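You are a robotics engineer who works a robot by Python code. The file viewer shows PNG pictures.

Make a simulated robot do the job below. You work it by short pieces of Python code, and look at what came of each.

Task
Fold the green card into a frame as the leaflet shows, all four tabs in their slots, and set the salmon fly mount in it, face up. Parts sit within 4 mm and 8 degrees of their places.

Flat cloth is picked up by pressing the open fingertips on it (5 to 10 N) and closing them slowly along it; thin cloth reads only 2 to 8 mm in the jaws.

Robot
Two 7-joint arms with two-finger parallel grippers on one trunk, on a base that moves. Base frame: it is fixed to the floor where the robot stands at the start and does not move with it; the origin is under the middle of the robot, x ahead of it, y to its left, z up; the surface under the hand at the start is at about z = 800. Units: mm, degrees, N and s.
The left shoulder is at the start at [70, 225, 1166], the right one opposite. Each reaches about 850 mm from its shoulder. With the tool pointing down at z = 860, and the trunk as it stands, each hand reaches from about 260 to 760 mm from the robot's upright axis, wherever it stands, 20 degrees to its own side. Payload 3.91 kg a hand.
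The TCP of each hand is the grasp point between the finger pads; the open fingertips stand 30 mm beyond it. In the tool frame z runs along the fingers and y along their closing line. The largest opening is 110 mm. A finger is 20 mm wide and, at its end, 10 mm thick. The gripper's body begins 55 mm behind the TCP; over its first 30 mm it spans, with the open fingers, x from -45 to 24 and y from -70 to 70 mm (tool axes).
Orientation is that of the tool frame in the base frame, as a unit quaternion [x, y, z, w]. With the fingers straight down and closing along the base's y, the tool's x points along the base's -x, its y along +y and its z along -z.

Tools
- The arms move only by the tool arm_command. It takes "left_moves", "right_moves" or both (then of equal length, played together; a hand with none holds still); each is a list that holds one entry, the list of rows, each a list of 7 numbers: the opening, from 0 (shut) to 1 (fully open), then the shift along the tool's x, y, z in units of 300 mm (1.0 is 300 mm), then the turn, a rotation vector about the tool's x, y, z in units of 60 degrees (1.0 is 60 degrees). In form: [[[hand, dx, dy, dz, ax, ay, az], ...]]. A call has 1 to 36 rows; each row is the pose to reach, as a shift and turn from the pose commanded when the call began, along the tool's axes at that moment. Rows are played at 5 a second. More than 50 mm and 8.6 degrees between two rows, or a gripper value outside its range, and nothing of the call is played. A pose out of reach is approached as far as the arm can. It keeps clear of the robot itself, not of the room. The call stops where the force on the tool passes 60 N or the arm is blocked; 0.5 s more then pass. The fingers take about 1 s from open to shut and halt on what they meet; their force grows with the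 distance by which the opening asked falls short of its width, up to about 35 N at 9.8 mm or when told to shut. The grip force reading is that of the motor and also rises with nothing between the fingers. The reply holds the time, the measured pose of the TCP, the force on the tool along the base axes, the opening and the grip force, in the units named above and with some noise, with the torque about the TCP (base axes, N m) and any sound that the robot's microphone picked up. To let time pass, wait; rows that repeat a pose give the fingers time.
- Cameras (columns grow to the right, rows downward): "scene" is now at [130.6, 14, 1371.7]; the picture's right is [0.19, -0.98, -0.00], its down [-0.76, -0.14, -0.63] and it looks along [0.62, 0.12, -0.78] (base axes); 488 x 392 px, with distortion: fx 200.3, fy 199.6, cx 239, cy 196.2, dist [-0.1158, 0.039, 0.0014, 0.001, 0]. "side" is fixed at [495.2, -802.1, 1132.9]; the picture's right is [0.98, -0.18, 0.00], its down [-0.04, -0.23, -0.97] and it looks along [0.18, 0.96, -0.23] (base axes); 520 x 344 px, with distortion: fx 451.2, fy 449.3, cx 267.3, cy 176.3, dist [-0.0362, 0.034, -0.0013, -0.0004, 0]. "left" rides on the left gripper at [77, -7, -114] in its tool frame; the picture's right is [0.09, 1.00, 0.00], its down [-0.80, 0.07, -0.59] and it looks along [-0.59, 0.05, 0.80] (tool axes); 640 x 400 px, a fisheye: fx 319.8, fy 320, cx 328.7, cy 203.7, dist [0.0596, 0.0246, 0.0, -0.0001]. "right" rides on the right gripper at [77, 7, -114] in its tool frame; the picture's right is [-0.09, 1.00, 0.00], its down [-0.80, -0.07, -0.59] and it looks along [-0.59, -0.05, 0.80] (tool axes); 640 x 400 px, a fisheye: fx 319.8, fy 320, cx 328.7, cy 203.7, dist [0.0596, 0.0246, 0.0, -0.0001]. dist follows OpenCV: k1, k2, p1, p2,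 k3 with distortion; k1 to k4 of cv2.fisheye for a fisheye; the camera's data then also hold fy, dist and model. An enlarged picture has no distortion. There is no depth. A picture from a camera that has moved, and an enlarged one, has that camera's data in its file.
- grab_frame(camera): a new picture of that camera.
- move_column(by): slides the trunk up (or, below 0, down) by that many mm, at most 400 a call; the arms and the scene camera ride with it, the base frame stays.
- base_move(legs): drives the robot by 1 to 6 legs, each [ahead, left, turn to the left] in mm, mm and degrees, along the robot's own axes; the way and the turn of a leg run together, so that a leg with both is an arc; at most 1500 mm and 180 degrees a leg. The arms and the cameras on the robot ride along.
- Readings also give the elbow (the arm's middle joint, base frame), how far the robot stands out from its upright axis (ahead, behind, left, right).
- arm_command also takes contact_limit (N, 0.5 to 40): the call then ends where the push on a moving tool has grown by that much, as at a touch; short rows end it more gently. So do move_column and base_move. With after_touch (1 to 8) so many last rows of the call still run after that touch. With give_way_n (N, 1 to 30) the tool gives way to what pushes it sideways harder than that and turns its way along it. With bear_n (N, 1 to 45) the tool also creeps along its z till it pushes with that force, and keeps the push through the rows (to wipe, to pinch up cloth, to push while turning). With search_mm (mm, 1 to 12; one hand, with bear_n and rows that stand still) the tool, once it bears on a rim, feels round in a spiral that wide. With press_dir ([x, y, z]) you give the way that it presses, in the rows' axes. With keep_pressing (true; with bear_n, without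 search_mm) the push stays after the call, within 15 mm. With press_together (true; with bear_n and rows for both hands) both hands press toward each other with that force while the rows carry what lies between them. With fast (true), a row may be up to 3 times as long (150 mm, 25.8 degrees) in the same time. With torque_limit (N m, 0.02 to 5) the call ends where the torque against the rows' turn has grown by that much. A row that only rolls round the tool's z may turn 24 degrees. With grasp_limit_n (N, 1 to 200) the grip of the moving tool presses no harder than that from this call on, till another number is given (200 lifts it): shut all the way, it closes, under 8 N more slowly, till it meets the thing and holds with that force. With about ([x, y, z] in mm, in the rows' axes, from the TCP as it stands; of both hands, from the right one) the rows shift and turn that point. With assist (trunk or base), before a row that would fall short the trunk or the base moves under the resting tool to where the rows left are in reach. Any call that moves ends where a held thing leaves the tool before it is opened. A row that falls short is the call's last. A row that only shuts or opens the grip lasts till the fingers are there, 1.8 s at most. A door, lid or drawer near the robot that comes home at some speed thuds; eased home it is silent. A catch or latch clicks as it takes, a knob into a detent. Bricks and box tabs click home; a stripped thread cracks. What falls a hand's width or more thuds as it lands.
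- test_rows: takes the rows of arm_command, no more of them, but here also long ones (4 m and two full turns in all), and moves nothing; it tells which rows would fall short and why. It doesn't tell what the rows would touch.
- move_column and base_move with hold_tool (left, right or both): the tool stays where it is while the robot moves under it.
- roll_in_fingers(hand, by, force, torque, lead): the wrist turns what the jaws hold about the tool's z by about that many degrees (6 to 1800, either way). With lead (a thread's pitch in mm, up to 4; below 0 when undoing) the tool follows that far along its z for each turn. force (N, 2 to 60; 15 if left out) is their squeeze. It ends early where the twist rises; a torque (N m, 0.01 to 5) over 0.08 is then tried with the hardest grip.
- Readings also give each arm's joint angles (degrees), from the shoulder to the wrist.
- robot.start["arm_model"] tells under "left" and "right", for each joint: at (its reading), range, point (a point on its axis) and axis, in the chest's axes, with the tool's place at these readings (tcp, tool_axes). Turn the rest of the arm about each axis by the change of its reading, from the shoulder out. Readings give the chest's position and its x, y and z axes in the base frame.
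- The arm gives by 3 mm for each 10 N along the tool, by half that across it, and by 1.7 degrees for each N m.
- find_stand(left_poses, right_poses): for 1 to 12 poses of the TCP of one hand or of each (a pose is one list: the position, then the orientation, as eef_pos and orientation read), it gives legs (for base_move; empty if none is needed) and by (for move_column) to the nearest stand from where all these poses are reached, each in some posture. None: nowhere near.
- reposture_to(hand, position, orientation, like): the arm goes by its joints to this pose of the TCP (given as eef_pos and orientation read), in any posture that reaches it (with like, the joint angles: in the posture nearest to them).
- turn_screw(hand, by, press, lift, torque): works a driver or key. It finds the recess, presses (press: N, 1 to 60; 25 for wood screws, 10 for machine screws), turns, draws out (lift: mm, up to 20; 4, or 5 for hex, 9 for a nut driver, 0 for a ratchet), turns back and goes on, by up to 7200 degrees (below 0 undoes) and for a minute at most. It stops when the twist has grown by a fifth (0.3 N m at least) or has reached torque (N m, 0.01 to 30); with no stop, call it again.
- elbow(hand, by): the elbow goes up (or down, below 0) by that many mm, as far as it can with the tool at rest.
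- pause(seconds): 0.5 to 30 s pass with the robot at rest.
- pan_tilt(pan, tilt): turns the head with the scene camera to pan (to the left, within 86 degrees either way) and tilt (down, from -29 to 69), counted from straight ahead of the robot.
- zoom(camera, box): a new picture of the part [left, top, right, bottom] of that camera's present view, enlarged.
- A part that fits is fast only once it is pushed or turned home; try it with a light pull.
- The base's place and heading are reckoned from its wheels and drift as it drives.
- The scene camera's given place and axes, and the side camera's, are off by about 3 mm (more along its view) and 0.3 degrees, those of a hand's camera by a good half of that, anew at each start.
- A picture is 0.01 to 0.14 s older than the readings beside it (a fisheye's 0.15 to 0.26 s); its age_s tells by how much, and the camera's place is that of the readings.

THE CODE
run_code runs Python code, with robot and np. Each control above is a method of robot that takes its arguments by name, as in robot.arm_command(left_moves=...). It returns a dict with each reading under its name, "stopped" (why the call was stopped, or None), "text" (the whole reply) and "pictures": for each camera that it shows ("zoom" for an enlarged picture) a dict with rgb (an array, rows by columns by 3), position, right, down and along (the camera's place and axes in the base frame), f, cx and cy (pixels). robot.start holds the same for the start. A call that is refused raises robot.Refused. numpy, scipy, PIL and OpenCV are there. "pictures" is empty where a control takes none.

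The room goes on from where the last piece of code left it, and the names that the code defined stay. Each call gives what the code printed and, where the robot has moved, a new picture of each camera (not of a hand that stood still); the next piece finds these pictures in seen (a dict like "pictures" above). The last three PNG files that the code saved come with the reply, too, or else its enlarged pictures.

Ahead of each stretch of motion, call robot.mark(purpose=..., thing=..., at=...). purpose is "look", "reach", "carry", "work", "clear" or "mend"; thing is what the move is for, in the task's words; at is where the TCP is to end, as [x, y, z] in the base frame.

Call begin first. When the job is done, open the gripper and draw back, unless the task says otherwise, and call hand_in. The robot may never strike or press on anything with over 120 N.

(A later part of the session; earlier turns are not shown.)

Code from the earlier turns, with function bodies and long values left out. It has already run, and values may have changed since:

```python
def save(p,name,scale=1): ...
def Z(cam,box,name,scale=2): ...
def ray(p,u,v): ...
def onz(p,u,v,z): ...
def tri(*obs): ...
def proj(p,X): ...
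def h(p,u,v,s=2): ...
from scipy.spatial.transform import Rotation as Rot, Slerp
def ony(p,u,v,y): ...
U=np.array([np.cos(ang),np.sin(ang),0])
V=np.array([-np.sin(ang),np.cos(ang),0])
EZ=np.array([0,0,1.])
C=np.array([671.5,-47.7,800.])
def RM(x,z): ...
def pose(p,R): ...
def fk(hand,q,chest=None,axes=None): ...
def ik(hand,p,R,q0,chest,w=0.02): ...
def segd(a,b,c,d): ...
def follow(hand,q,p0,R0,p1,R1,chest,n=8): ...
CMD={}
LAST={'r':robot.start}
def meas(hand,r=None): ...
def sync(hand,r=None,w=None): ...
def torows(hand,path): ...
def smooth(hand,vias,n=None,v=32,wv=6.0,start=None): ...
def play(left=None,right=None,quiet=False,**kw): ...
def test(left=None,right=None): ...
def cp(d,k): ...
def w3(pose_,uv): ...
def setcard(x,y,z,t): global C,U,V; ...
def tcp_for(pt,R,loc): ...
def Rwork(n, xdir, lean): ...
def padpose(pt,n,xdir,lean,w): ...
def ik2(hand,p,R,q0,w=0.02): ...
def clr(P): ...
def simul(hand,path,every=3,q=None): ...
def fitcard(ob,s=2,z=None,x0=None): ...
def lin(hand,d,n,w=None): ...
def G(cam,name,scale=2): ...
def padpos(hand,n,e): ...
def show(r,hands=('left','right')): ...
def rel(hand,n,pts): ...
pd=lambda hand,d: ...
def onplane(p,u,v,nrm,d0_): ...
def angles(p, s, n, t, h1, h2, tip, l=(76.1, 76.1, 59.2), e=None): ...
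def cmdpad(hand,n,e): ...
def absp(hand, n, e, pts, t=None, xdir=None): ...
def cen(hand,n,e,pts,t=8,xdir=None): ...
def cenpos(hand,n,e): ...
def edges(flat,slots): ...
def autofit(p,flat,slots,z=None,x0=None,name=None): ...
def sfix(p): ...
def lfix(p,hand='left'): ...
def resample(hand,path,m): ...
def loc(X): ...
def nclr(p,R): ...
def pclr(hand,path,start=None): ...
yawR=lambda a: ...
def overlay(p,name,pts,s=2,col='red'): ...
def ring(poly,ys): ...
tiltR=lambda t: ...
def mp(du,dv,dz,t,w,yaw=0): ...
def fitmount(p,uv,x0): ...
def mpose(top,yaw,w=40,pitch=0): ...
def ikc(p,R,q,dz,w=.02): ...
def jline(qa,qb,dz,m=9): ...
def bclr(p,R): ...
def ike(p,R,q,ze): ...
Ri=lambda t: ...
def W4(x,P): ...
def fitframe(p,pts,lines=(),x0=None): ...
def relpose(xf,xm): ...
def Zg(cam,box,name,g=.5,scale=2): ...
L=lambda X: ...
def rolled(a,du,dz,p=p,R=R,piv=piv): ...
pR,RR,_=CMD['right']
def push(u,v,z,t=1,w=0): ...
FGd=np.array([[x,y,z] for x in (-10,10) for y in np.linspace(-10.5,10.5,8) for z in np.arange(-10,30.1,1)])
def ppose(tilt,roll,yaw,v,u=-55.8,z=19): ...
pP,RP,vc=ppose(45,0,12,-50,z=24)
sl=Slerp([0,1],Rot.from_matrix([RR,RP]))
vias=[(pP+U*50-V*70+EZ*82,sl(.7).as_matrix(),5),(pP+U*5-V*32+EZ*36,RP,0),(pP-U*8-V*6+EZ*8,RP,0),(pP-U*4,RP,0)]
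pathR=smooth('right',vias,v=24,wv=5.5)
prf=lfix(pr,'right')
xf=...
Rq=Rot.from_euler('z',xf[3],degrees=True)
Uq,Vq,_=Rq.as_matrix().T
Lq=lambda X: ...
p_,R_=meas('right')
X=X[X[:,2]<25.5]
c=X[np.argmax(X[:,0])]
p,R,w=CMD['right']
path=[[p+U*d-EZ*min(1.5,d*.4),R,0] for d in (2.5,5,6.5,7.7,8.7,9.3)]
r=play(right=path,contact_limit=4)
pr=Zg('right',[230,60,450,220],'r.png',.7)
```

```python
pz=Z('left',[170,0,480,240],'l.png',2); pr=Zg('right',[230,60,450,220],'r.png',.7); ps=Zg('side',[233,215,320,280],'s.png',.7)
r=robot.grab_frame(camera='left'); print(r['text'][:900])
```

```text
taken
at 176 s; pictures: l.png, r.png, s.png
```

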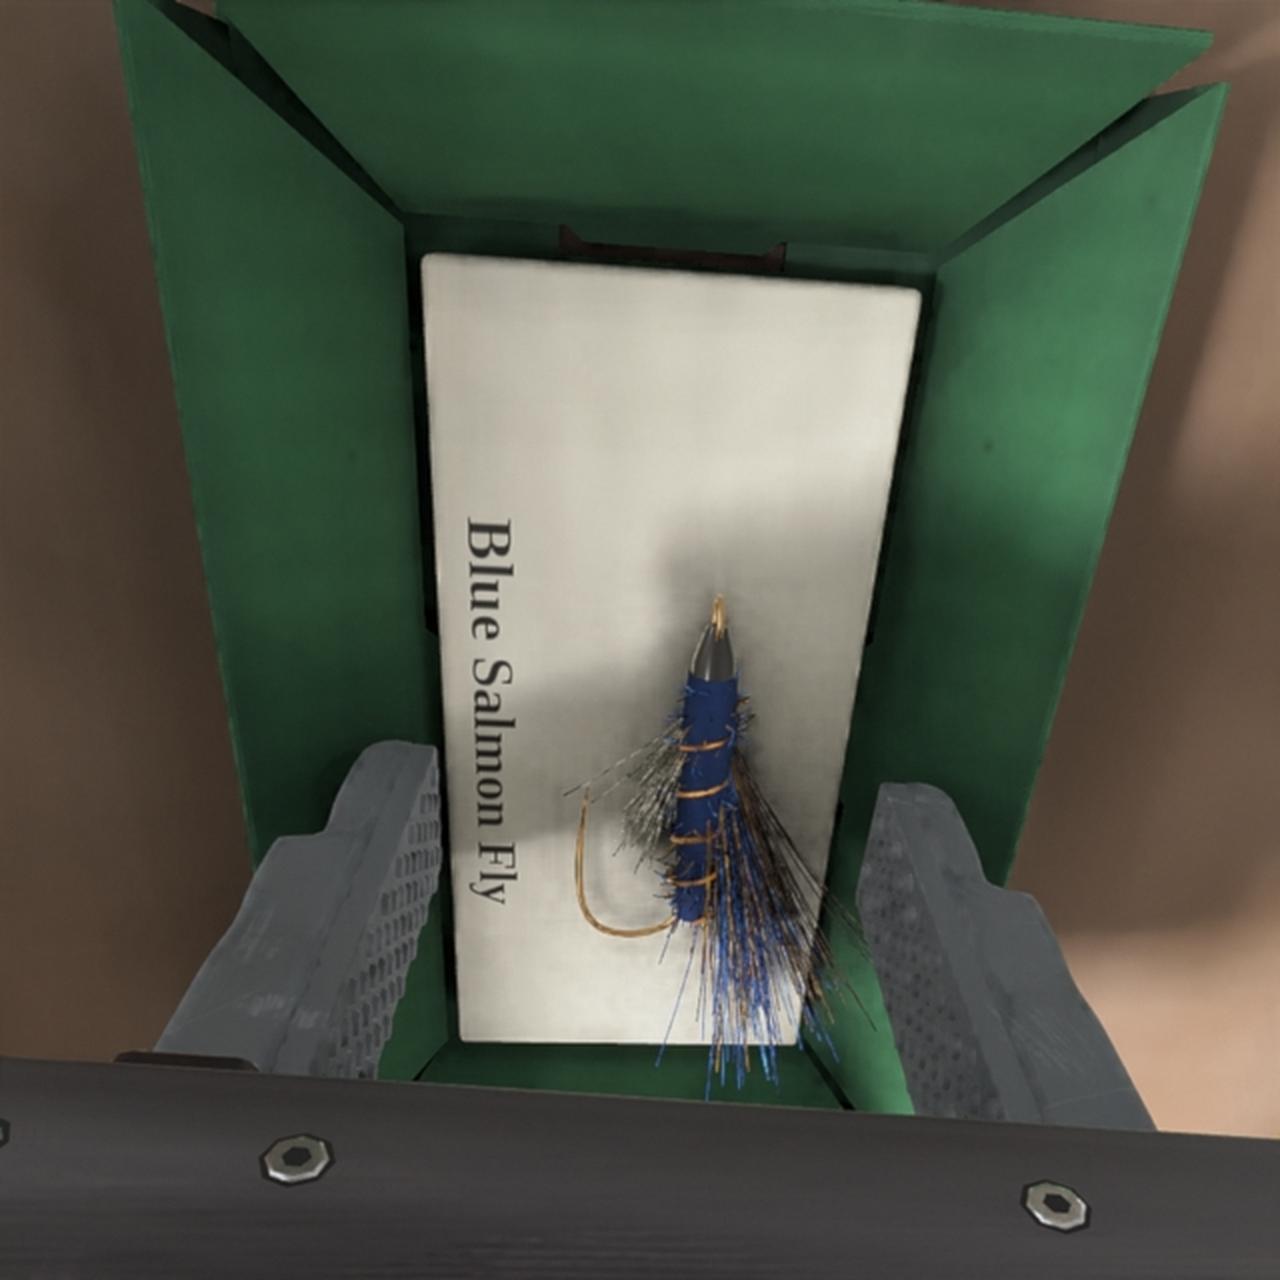

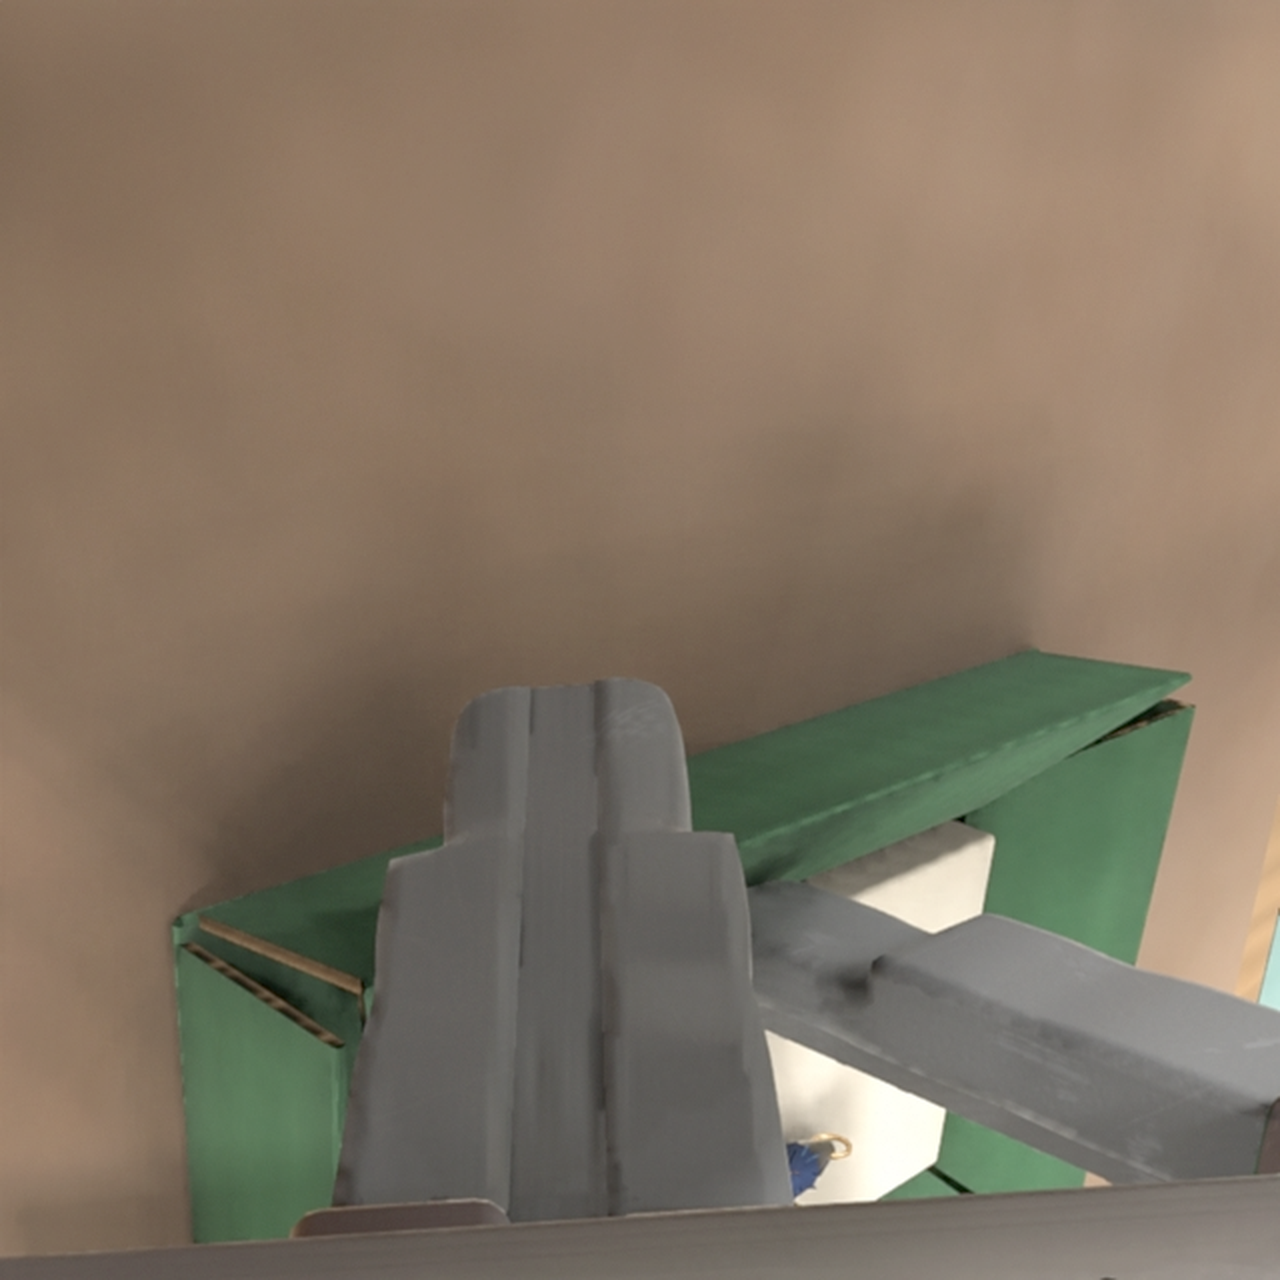

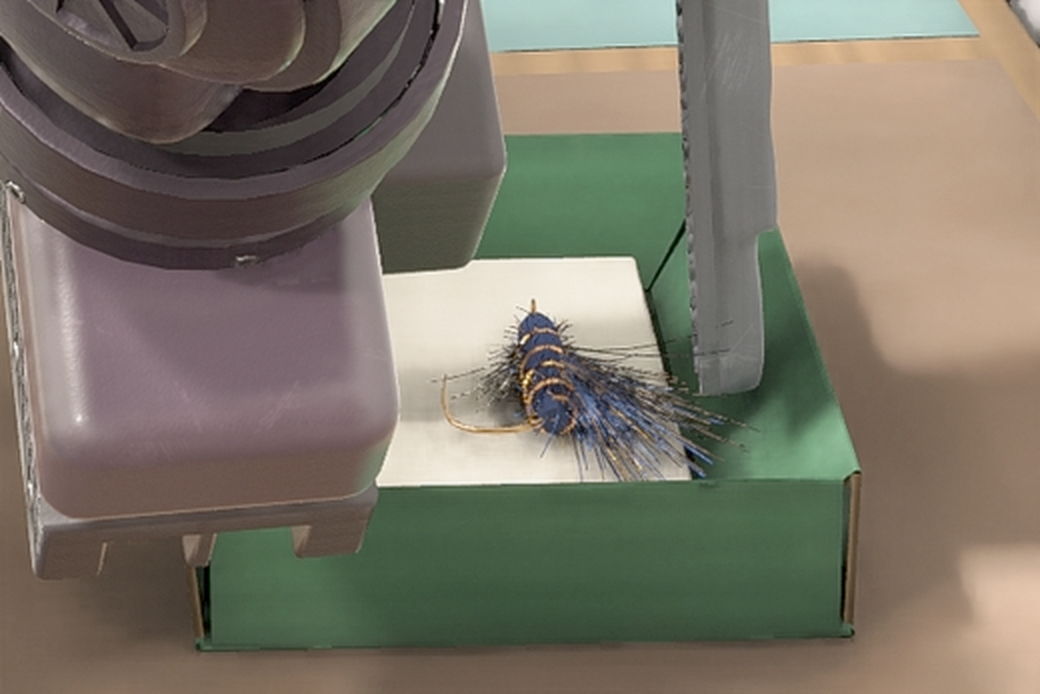

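```python
r=robot.pause(seconds=.5); LAST['r']=r; show(r); print(r['left_ft_torque'],r['right_ft_torque'])
pz=Z('left',[170,0,480,240],'l.png',2); pr=Zg('right',[230,60,450,220],'r.png',.7); ps=Zg('side',[233,215,320,280],'s.png',.7)
```

```text
left [645.4 -59.7 847.7] F(uvz) [2.  0.4 3.8] mean [1.55, -0.52, 2.3] open 61.8 0.0
right [ 575.  -105.5  846.6] F(uvz) [-1.1 -0.9 -0.1] mean [-0.91, -0.65, -0.72] open 0.3 28.1
t 176.7 stopped  []
[0.02, 0.06, -0.02] [-0.01, 0.02, 0.0]
at 177 s; pictures: scene, side, l.png, r.png, s.png
```

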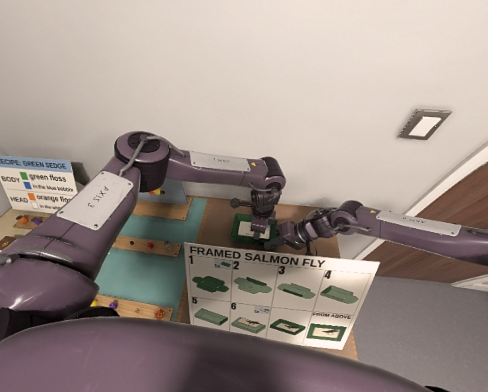

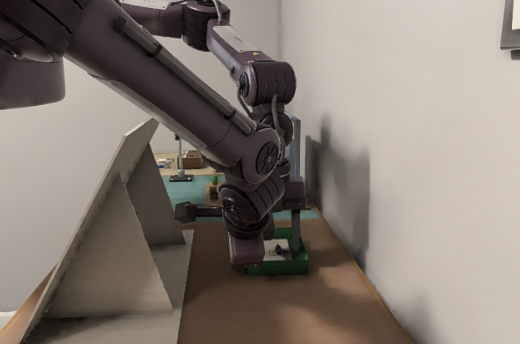

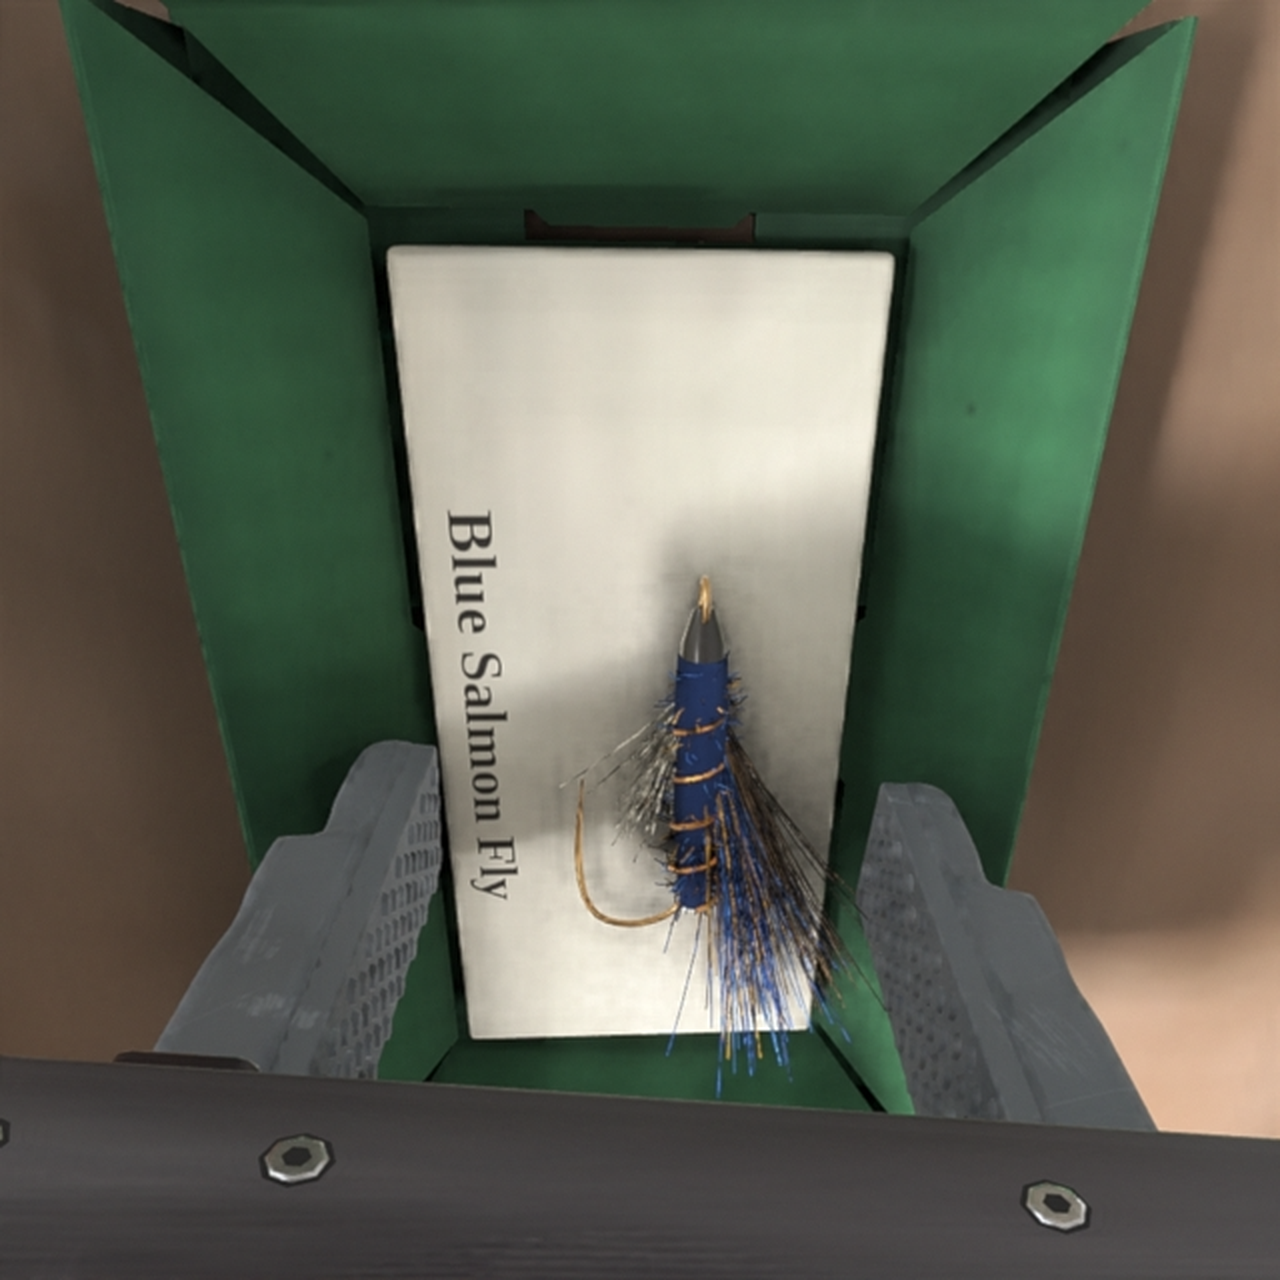

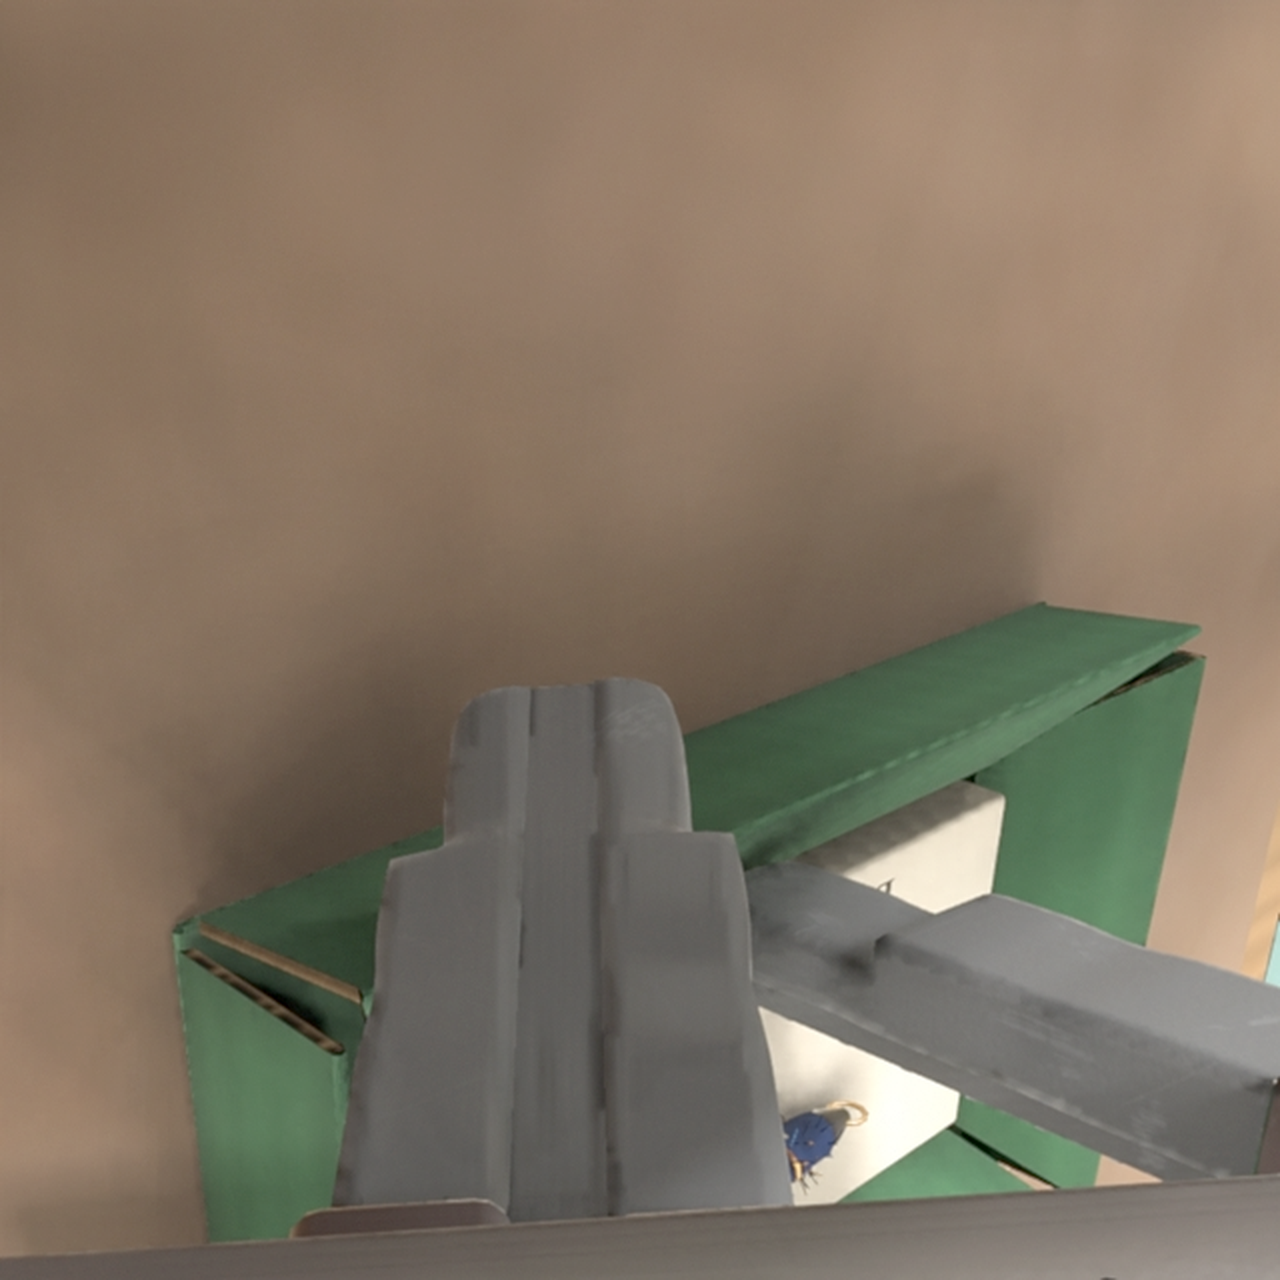

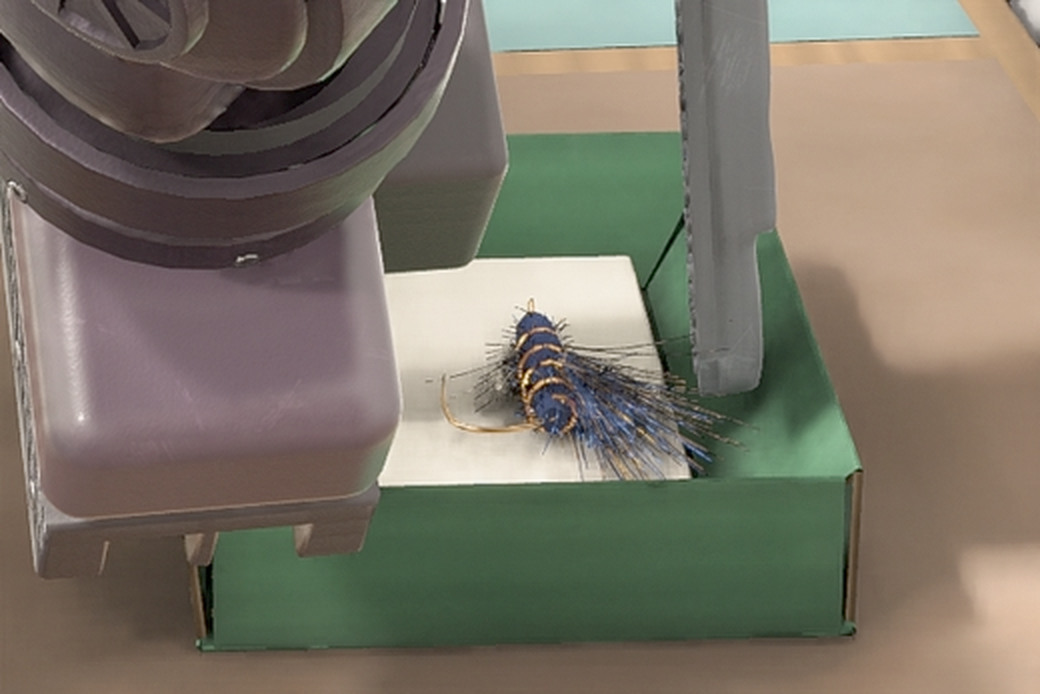

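```python
pzf=lfix(pz,'left'); prf=lfix(pr,'right')
xm=fitmount(pzf,[(386,245),(896,252),(811,1028),(470,1039)],np.r_[C+EZ*9,0,0,-7])
Rmt=Rot.from_rotvec(np.radians(xm[3:])); Um,Vm,Zm=Rmt.as_matrix().T; Om=xm[:3]-Zm*9
L=lambda X:Rmt.inv().apply(X-Om)
print('panel right corner',L(onplane(*h(pzf,457,1039),Vm,Om@Vm-59.2)),'slot',[L(onplane(*h(pzf,*a),Zm,Om@Zm)) for a in ((525,238),(754,242))])
p_,R_=meas('left')
for nm,y in (('near outer',-41.9),('near pad',-30.9),('far outer',41.9)): print(nm,[L(p_+R_@[x,y+.7,30]) for x in (-10,10)])
xf=fitframe(prf,[((174,931),(-51.6,-78.6,-1)),((1042,603),(-51.6,78.6,-1)),((341,1053),(-49.2,-78.4,25.5)),((1205,657),(-49.2,78.4,25.5))])
Rq=Rot.from_euler('z',xf[3],degrees=True); Uq,Vq,_=Rq.as_matrix().T; Lq=lambda X:Rq.inv().apply(X-xf[:3])
print('ridge',Lq(onplane(*h(prf,362,991),Vq,xf[:3]@Vq-76.1)),Lq(onplane(*h(prf,1200,626),Vq,xf[:3]@Vq+76.1)))
p_,R_=meas('right'); X=Lq(p_+FGd@R_.T); X=X[X[:,2]<25.5]; c=X[np.argmax(X[:,0])]; print('contact',c)
```

```text
mount [647.32, -45.92, 809.75, -0.13, 0.32, -6.89] res [ 0.   0.1  0.  -0.2 -0.7  0.2  0.6  0.1]
panel right corner [-32.5 -59.2   5.4] slot [array([-14. ,  57.4,  -0. ]), array([14. , 57.3,  0. ])]
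near outer [array([-40.2, -19.8,  14. ]), array([-38.7,   0.2,  14.8])]
near pad [array([-29.2, -20.6,  14.7]), array([-27.8,  -0.7,  15.5])]
far outer [array([ 43.2, -26.2,  19.3]), array([44.7, -6.3, 20.1])]
frame [646.68, -46.92, 801.27, -7.19] res [-1.3 -0.7  1.5 -0.9  1.5  0.8 -1.8  0.7]
ridge [-54.9 -76.1  25.7] [-54.5  76.1  25.4]
contact [-54.6 -60.4  25.2]
at 177 s; pictures: none, as the robot has not moved
```

```python
setcard(647,-46.4,801.8,-7.0)
p,R,w=CMD['left']; q,Q,_=CMD['right']
ts=(.15,.35,.55,.75,.9,1)
pathL=[[p+U*2.4*t-EZ*5.6*t,R,62.5] for t in ts]; pathR=[[q+U*1.8*t*t,Q,0] for t in ts]
robot.mark(purpose='mend',thing='near tab of the green card',at=[float(v) for v in pathL[-1][0]])
r=play(left=pathL+[pathL[-1]],right=pathR+[pathR[-1]],contact_limit=6); print(r['left_ft_torque'])
pz=Z('left',[170,0,480,240],'l.png',2); pr=Zg('right',[230,60,450,220],'r.png',.7); ps=Zg('side',[233,215,320,280],'s.png',.7)
```

```text
left [644.6 -60.4 845.5] F(uvz) [1.3 1.8 2.9] mean None open 62.1 0.1
right [ 576.1 -105.9  846. ] F(uvz) [-1.8 -0.3  2.3] mean None open 0.3 26.4
t 178.2 stopped stopped in row 5 (left hand): the force on the tool changed by as much as was asked; the c []
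[0.03, -0.04, 0.05]
at 178 s; pictures: scene, side, l.png, r.png, s.png
```

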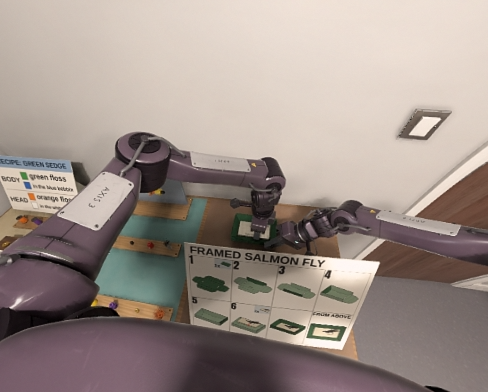

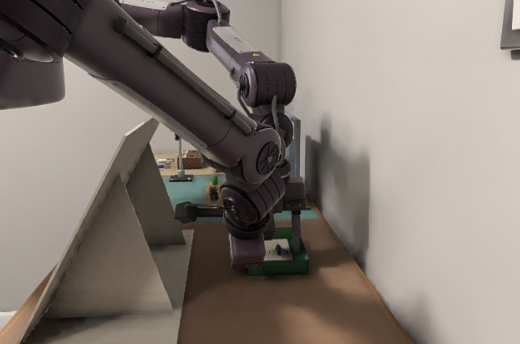

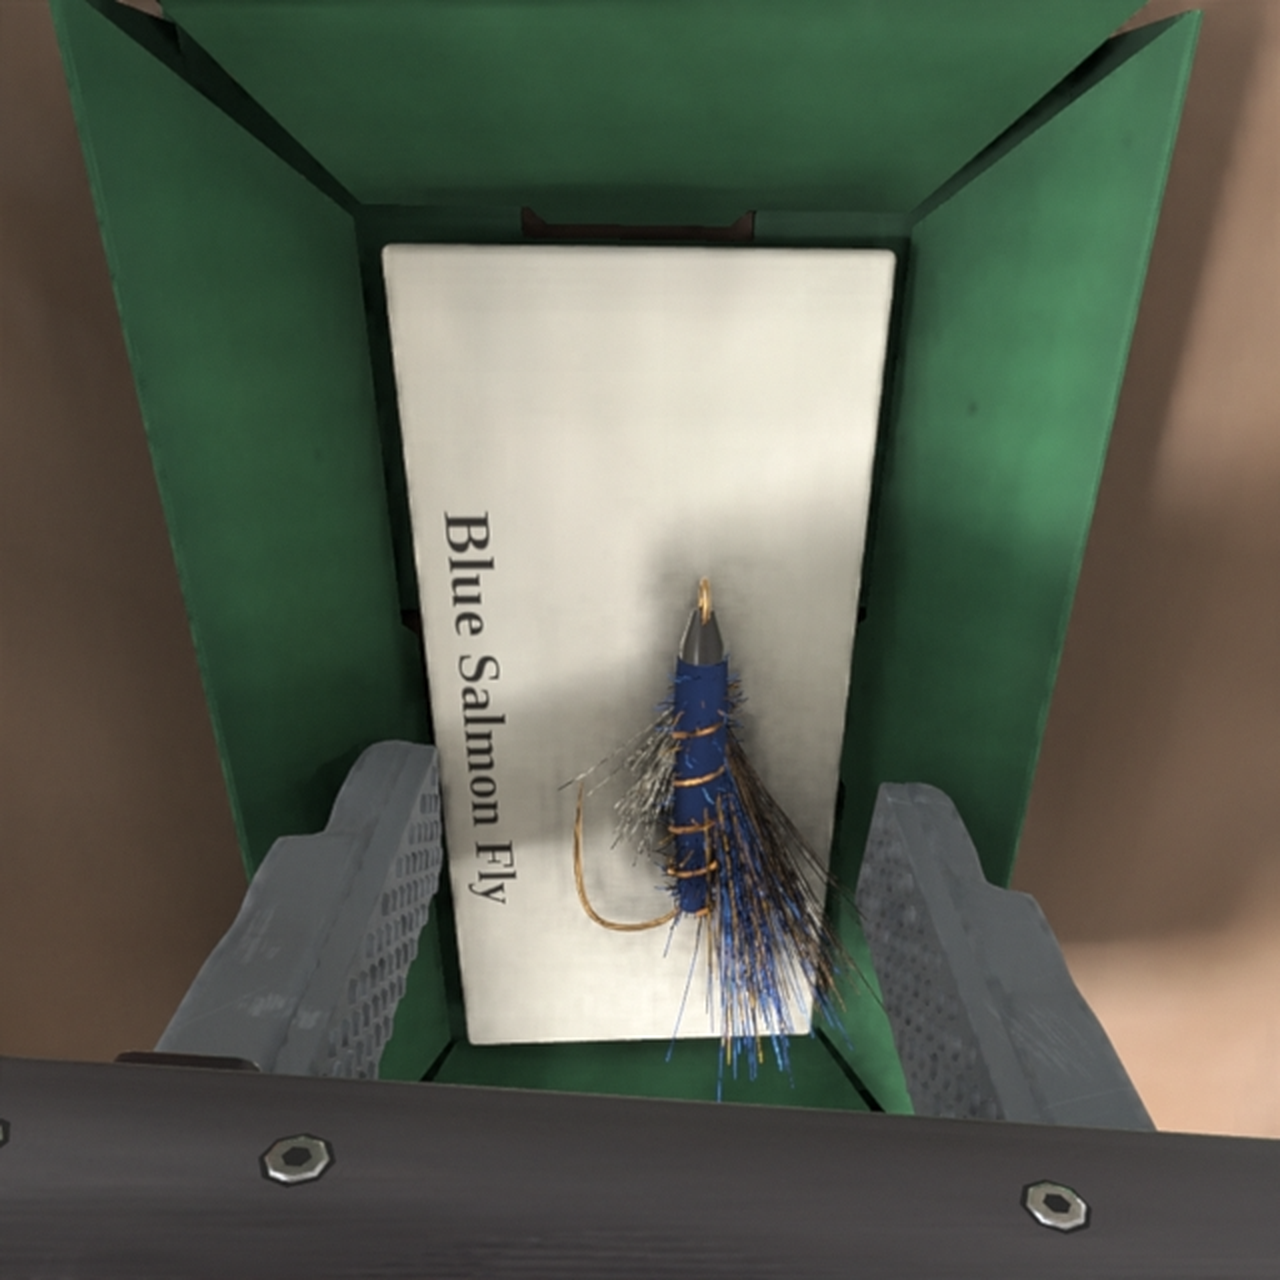

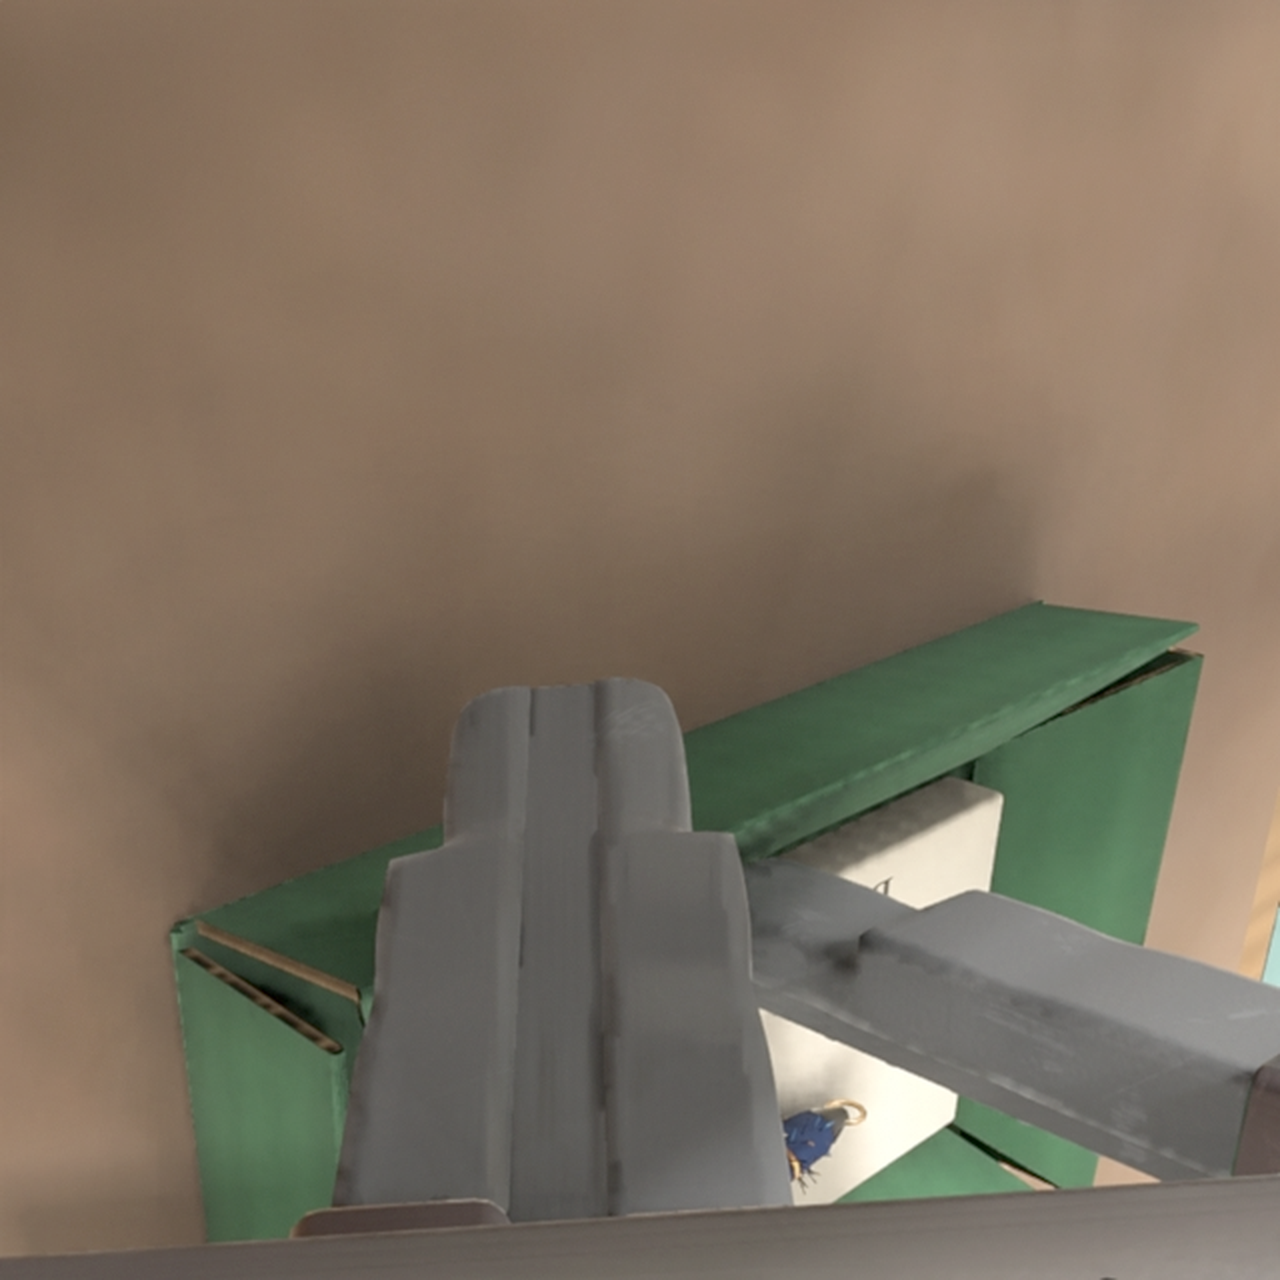

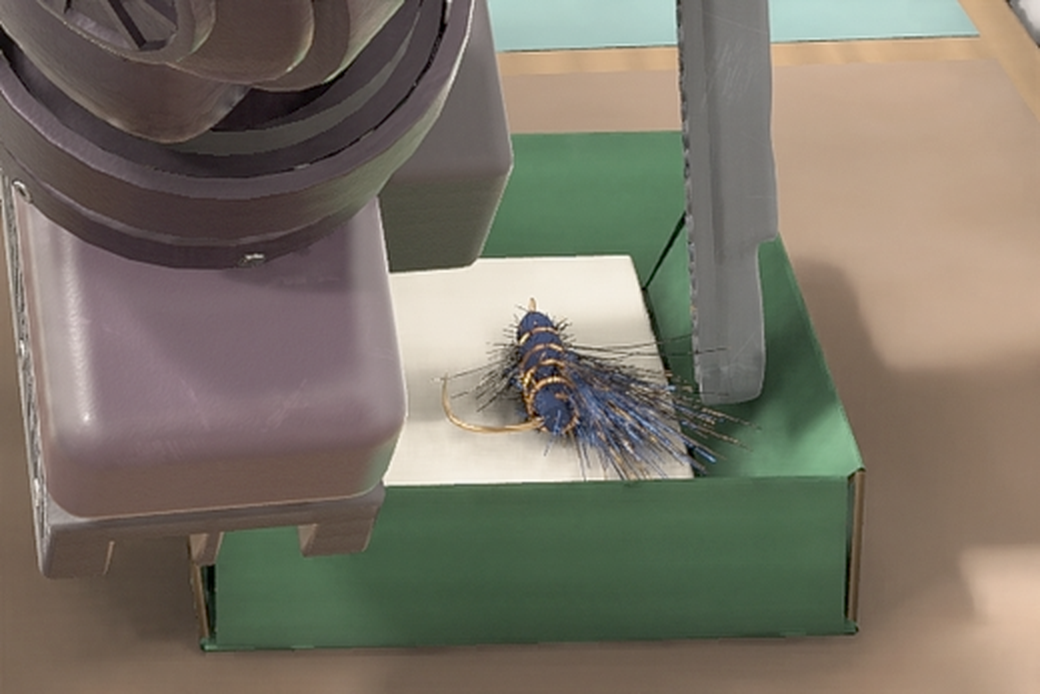

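```python
p,R,w=CMD['left']; q,Q,_=CMD['right']; piv=p+R@[0,-41,30]
def rolled(a,du,dz,w):
    Qr=Rot.from_rotvec(-V*np.radians(a)).as_matrix(); return [piv+Qr@(p-piv)+U*du+EZ*dz,Qr@R,w]
pathL=[rolled(.5,0,0,58),rolled(1,0,0,58),rolled(1.3,0,-.2,58),rolled(1.5,0,-.7,58),rolled(1.5,0,-1.2,58),rolled(1.5,0,-1.6,58),rolled(1.5,0,-1.7,58)]
pathR=[[q+U*d-EZ*d*.6,Q,0] for d in (0,.1,.4,.8,1.2,1.5,1.6)]
robot.mark(purpose='mend',thing='near tab of the green card',at=[float(v) for v in pathL[-1][0]])
r=play(left=pathL,right=pathR,contact_limit=7); print(r['left_ft_torque'])
pz=Z('left',[170,0,480,240],'l.png',2); pr=Zg('right',[230,60,450,220],'r.png',.7); ps=Zg('side',[233,215,320,280],'s.png',.7)
```

```text
left [642.3 -59.3 845.6] F(uvz) [1.8 0.9 2.2] mean None open 58.8 0.0
right [ 576.1 -106.1  845.2] F(uvz) [-2.7 -0.6 -0.7] mean None open 0.3 27.2
t 179.7 stopped  []
[-0.02, 0.0, -0.03]
at 180 s; pictures: scene, left, side, l.png, r.png, s.png
```

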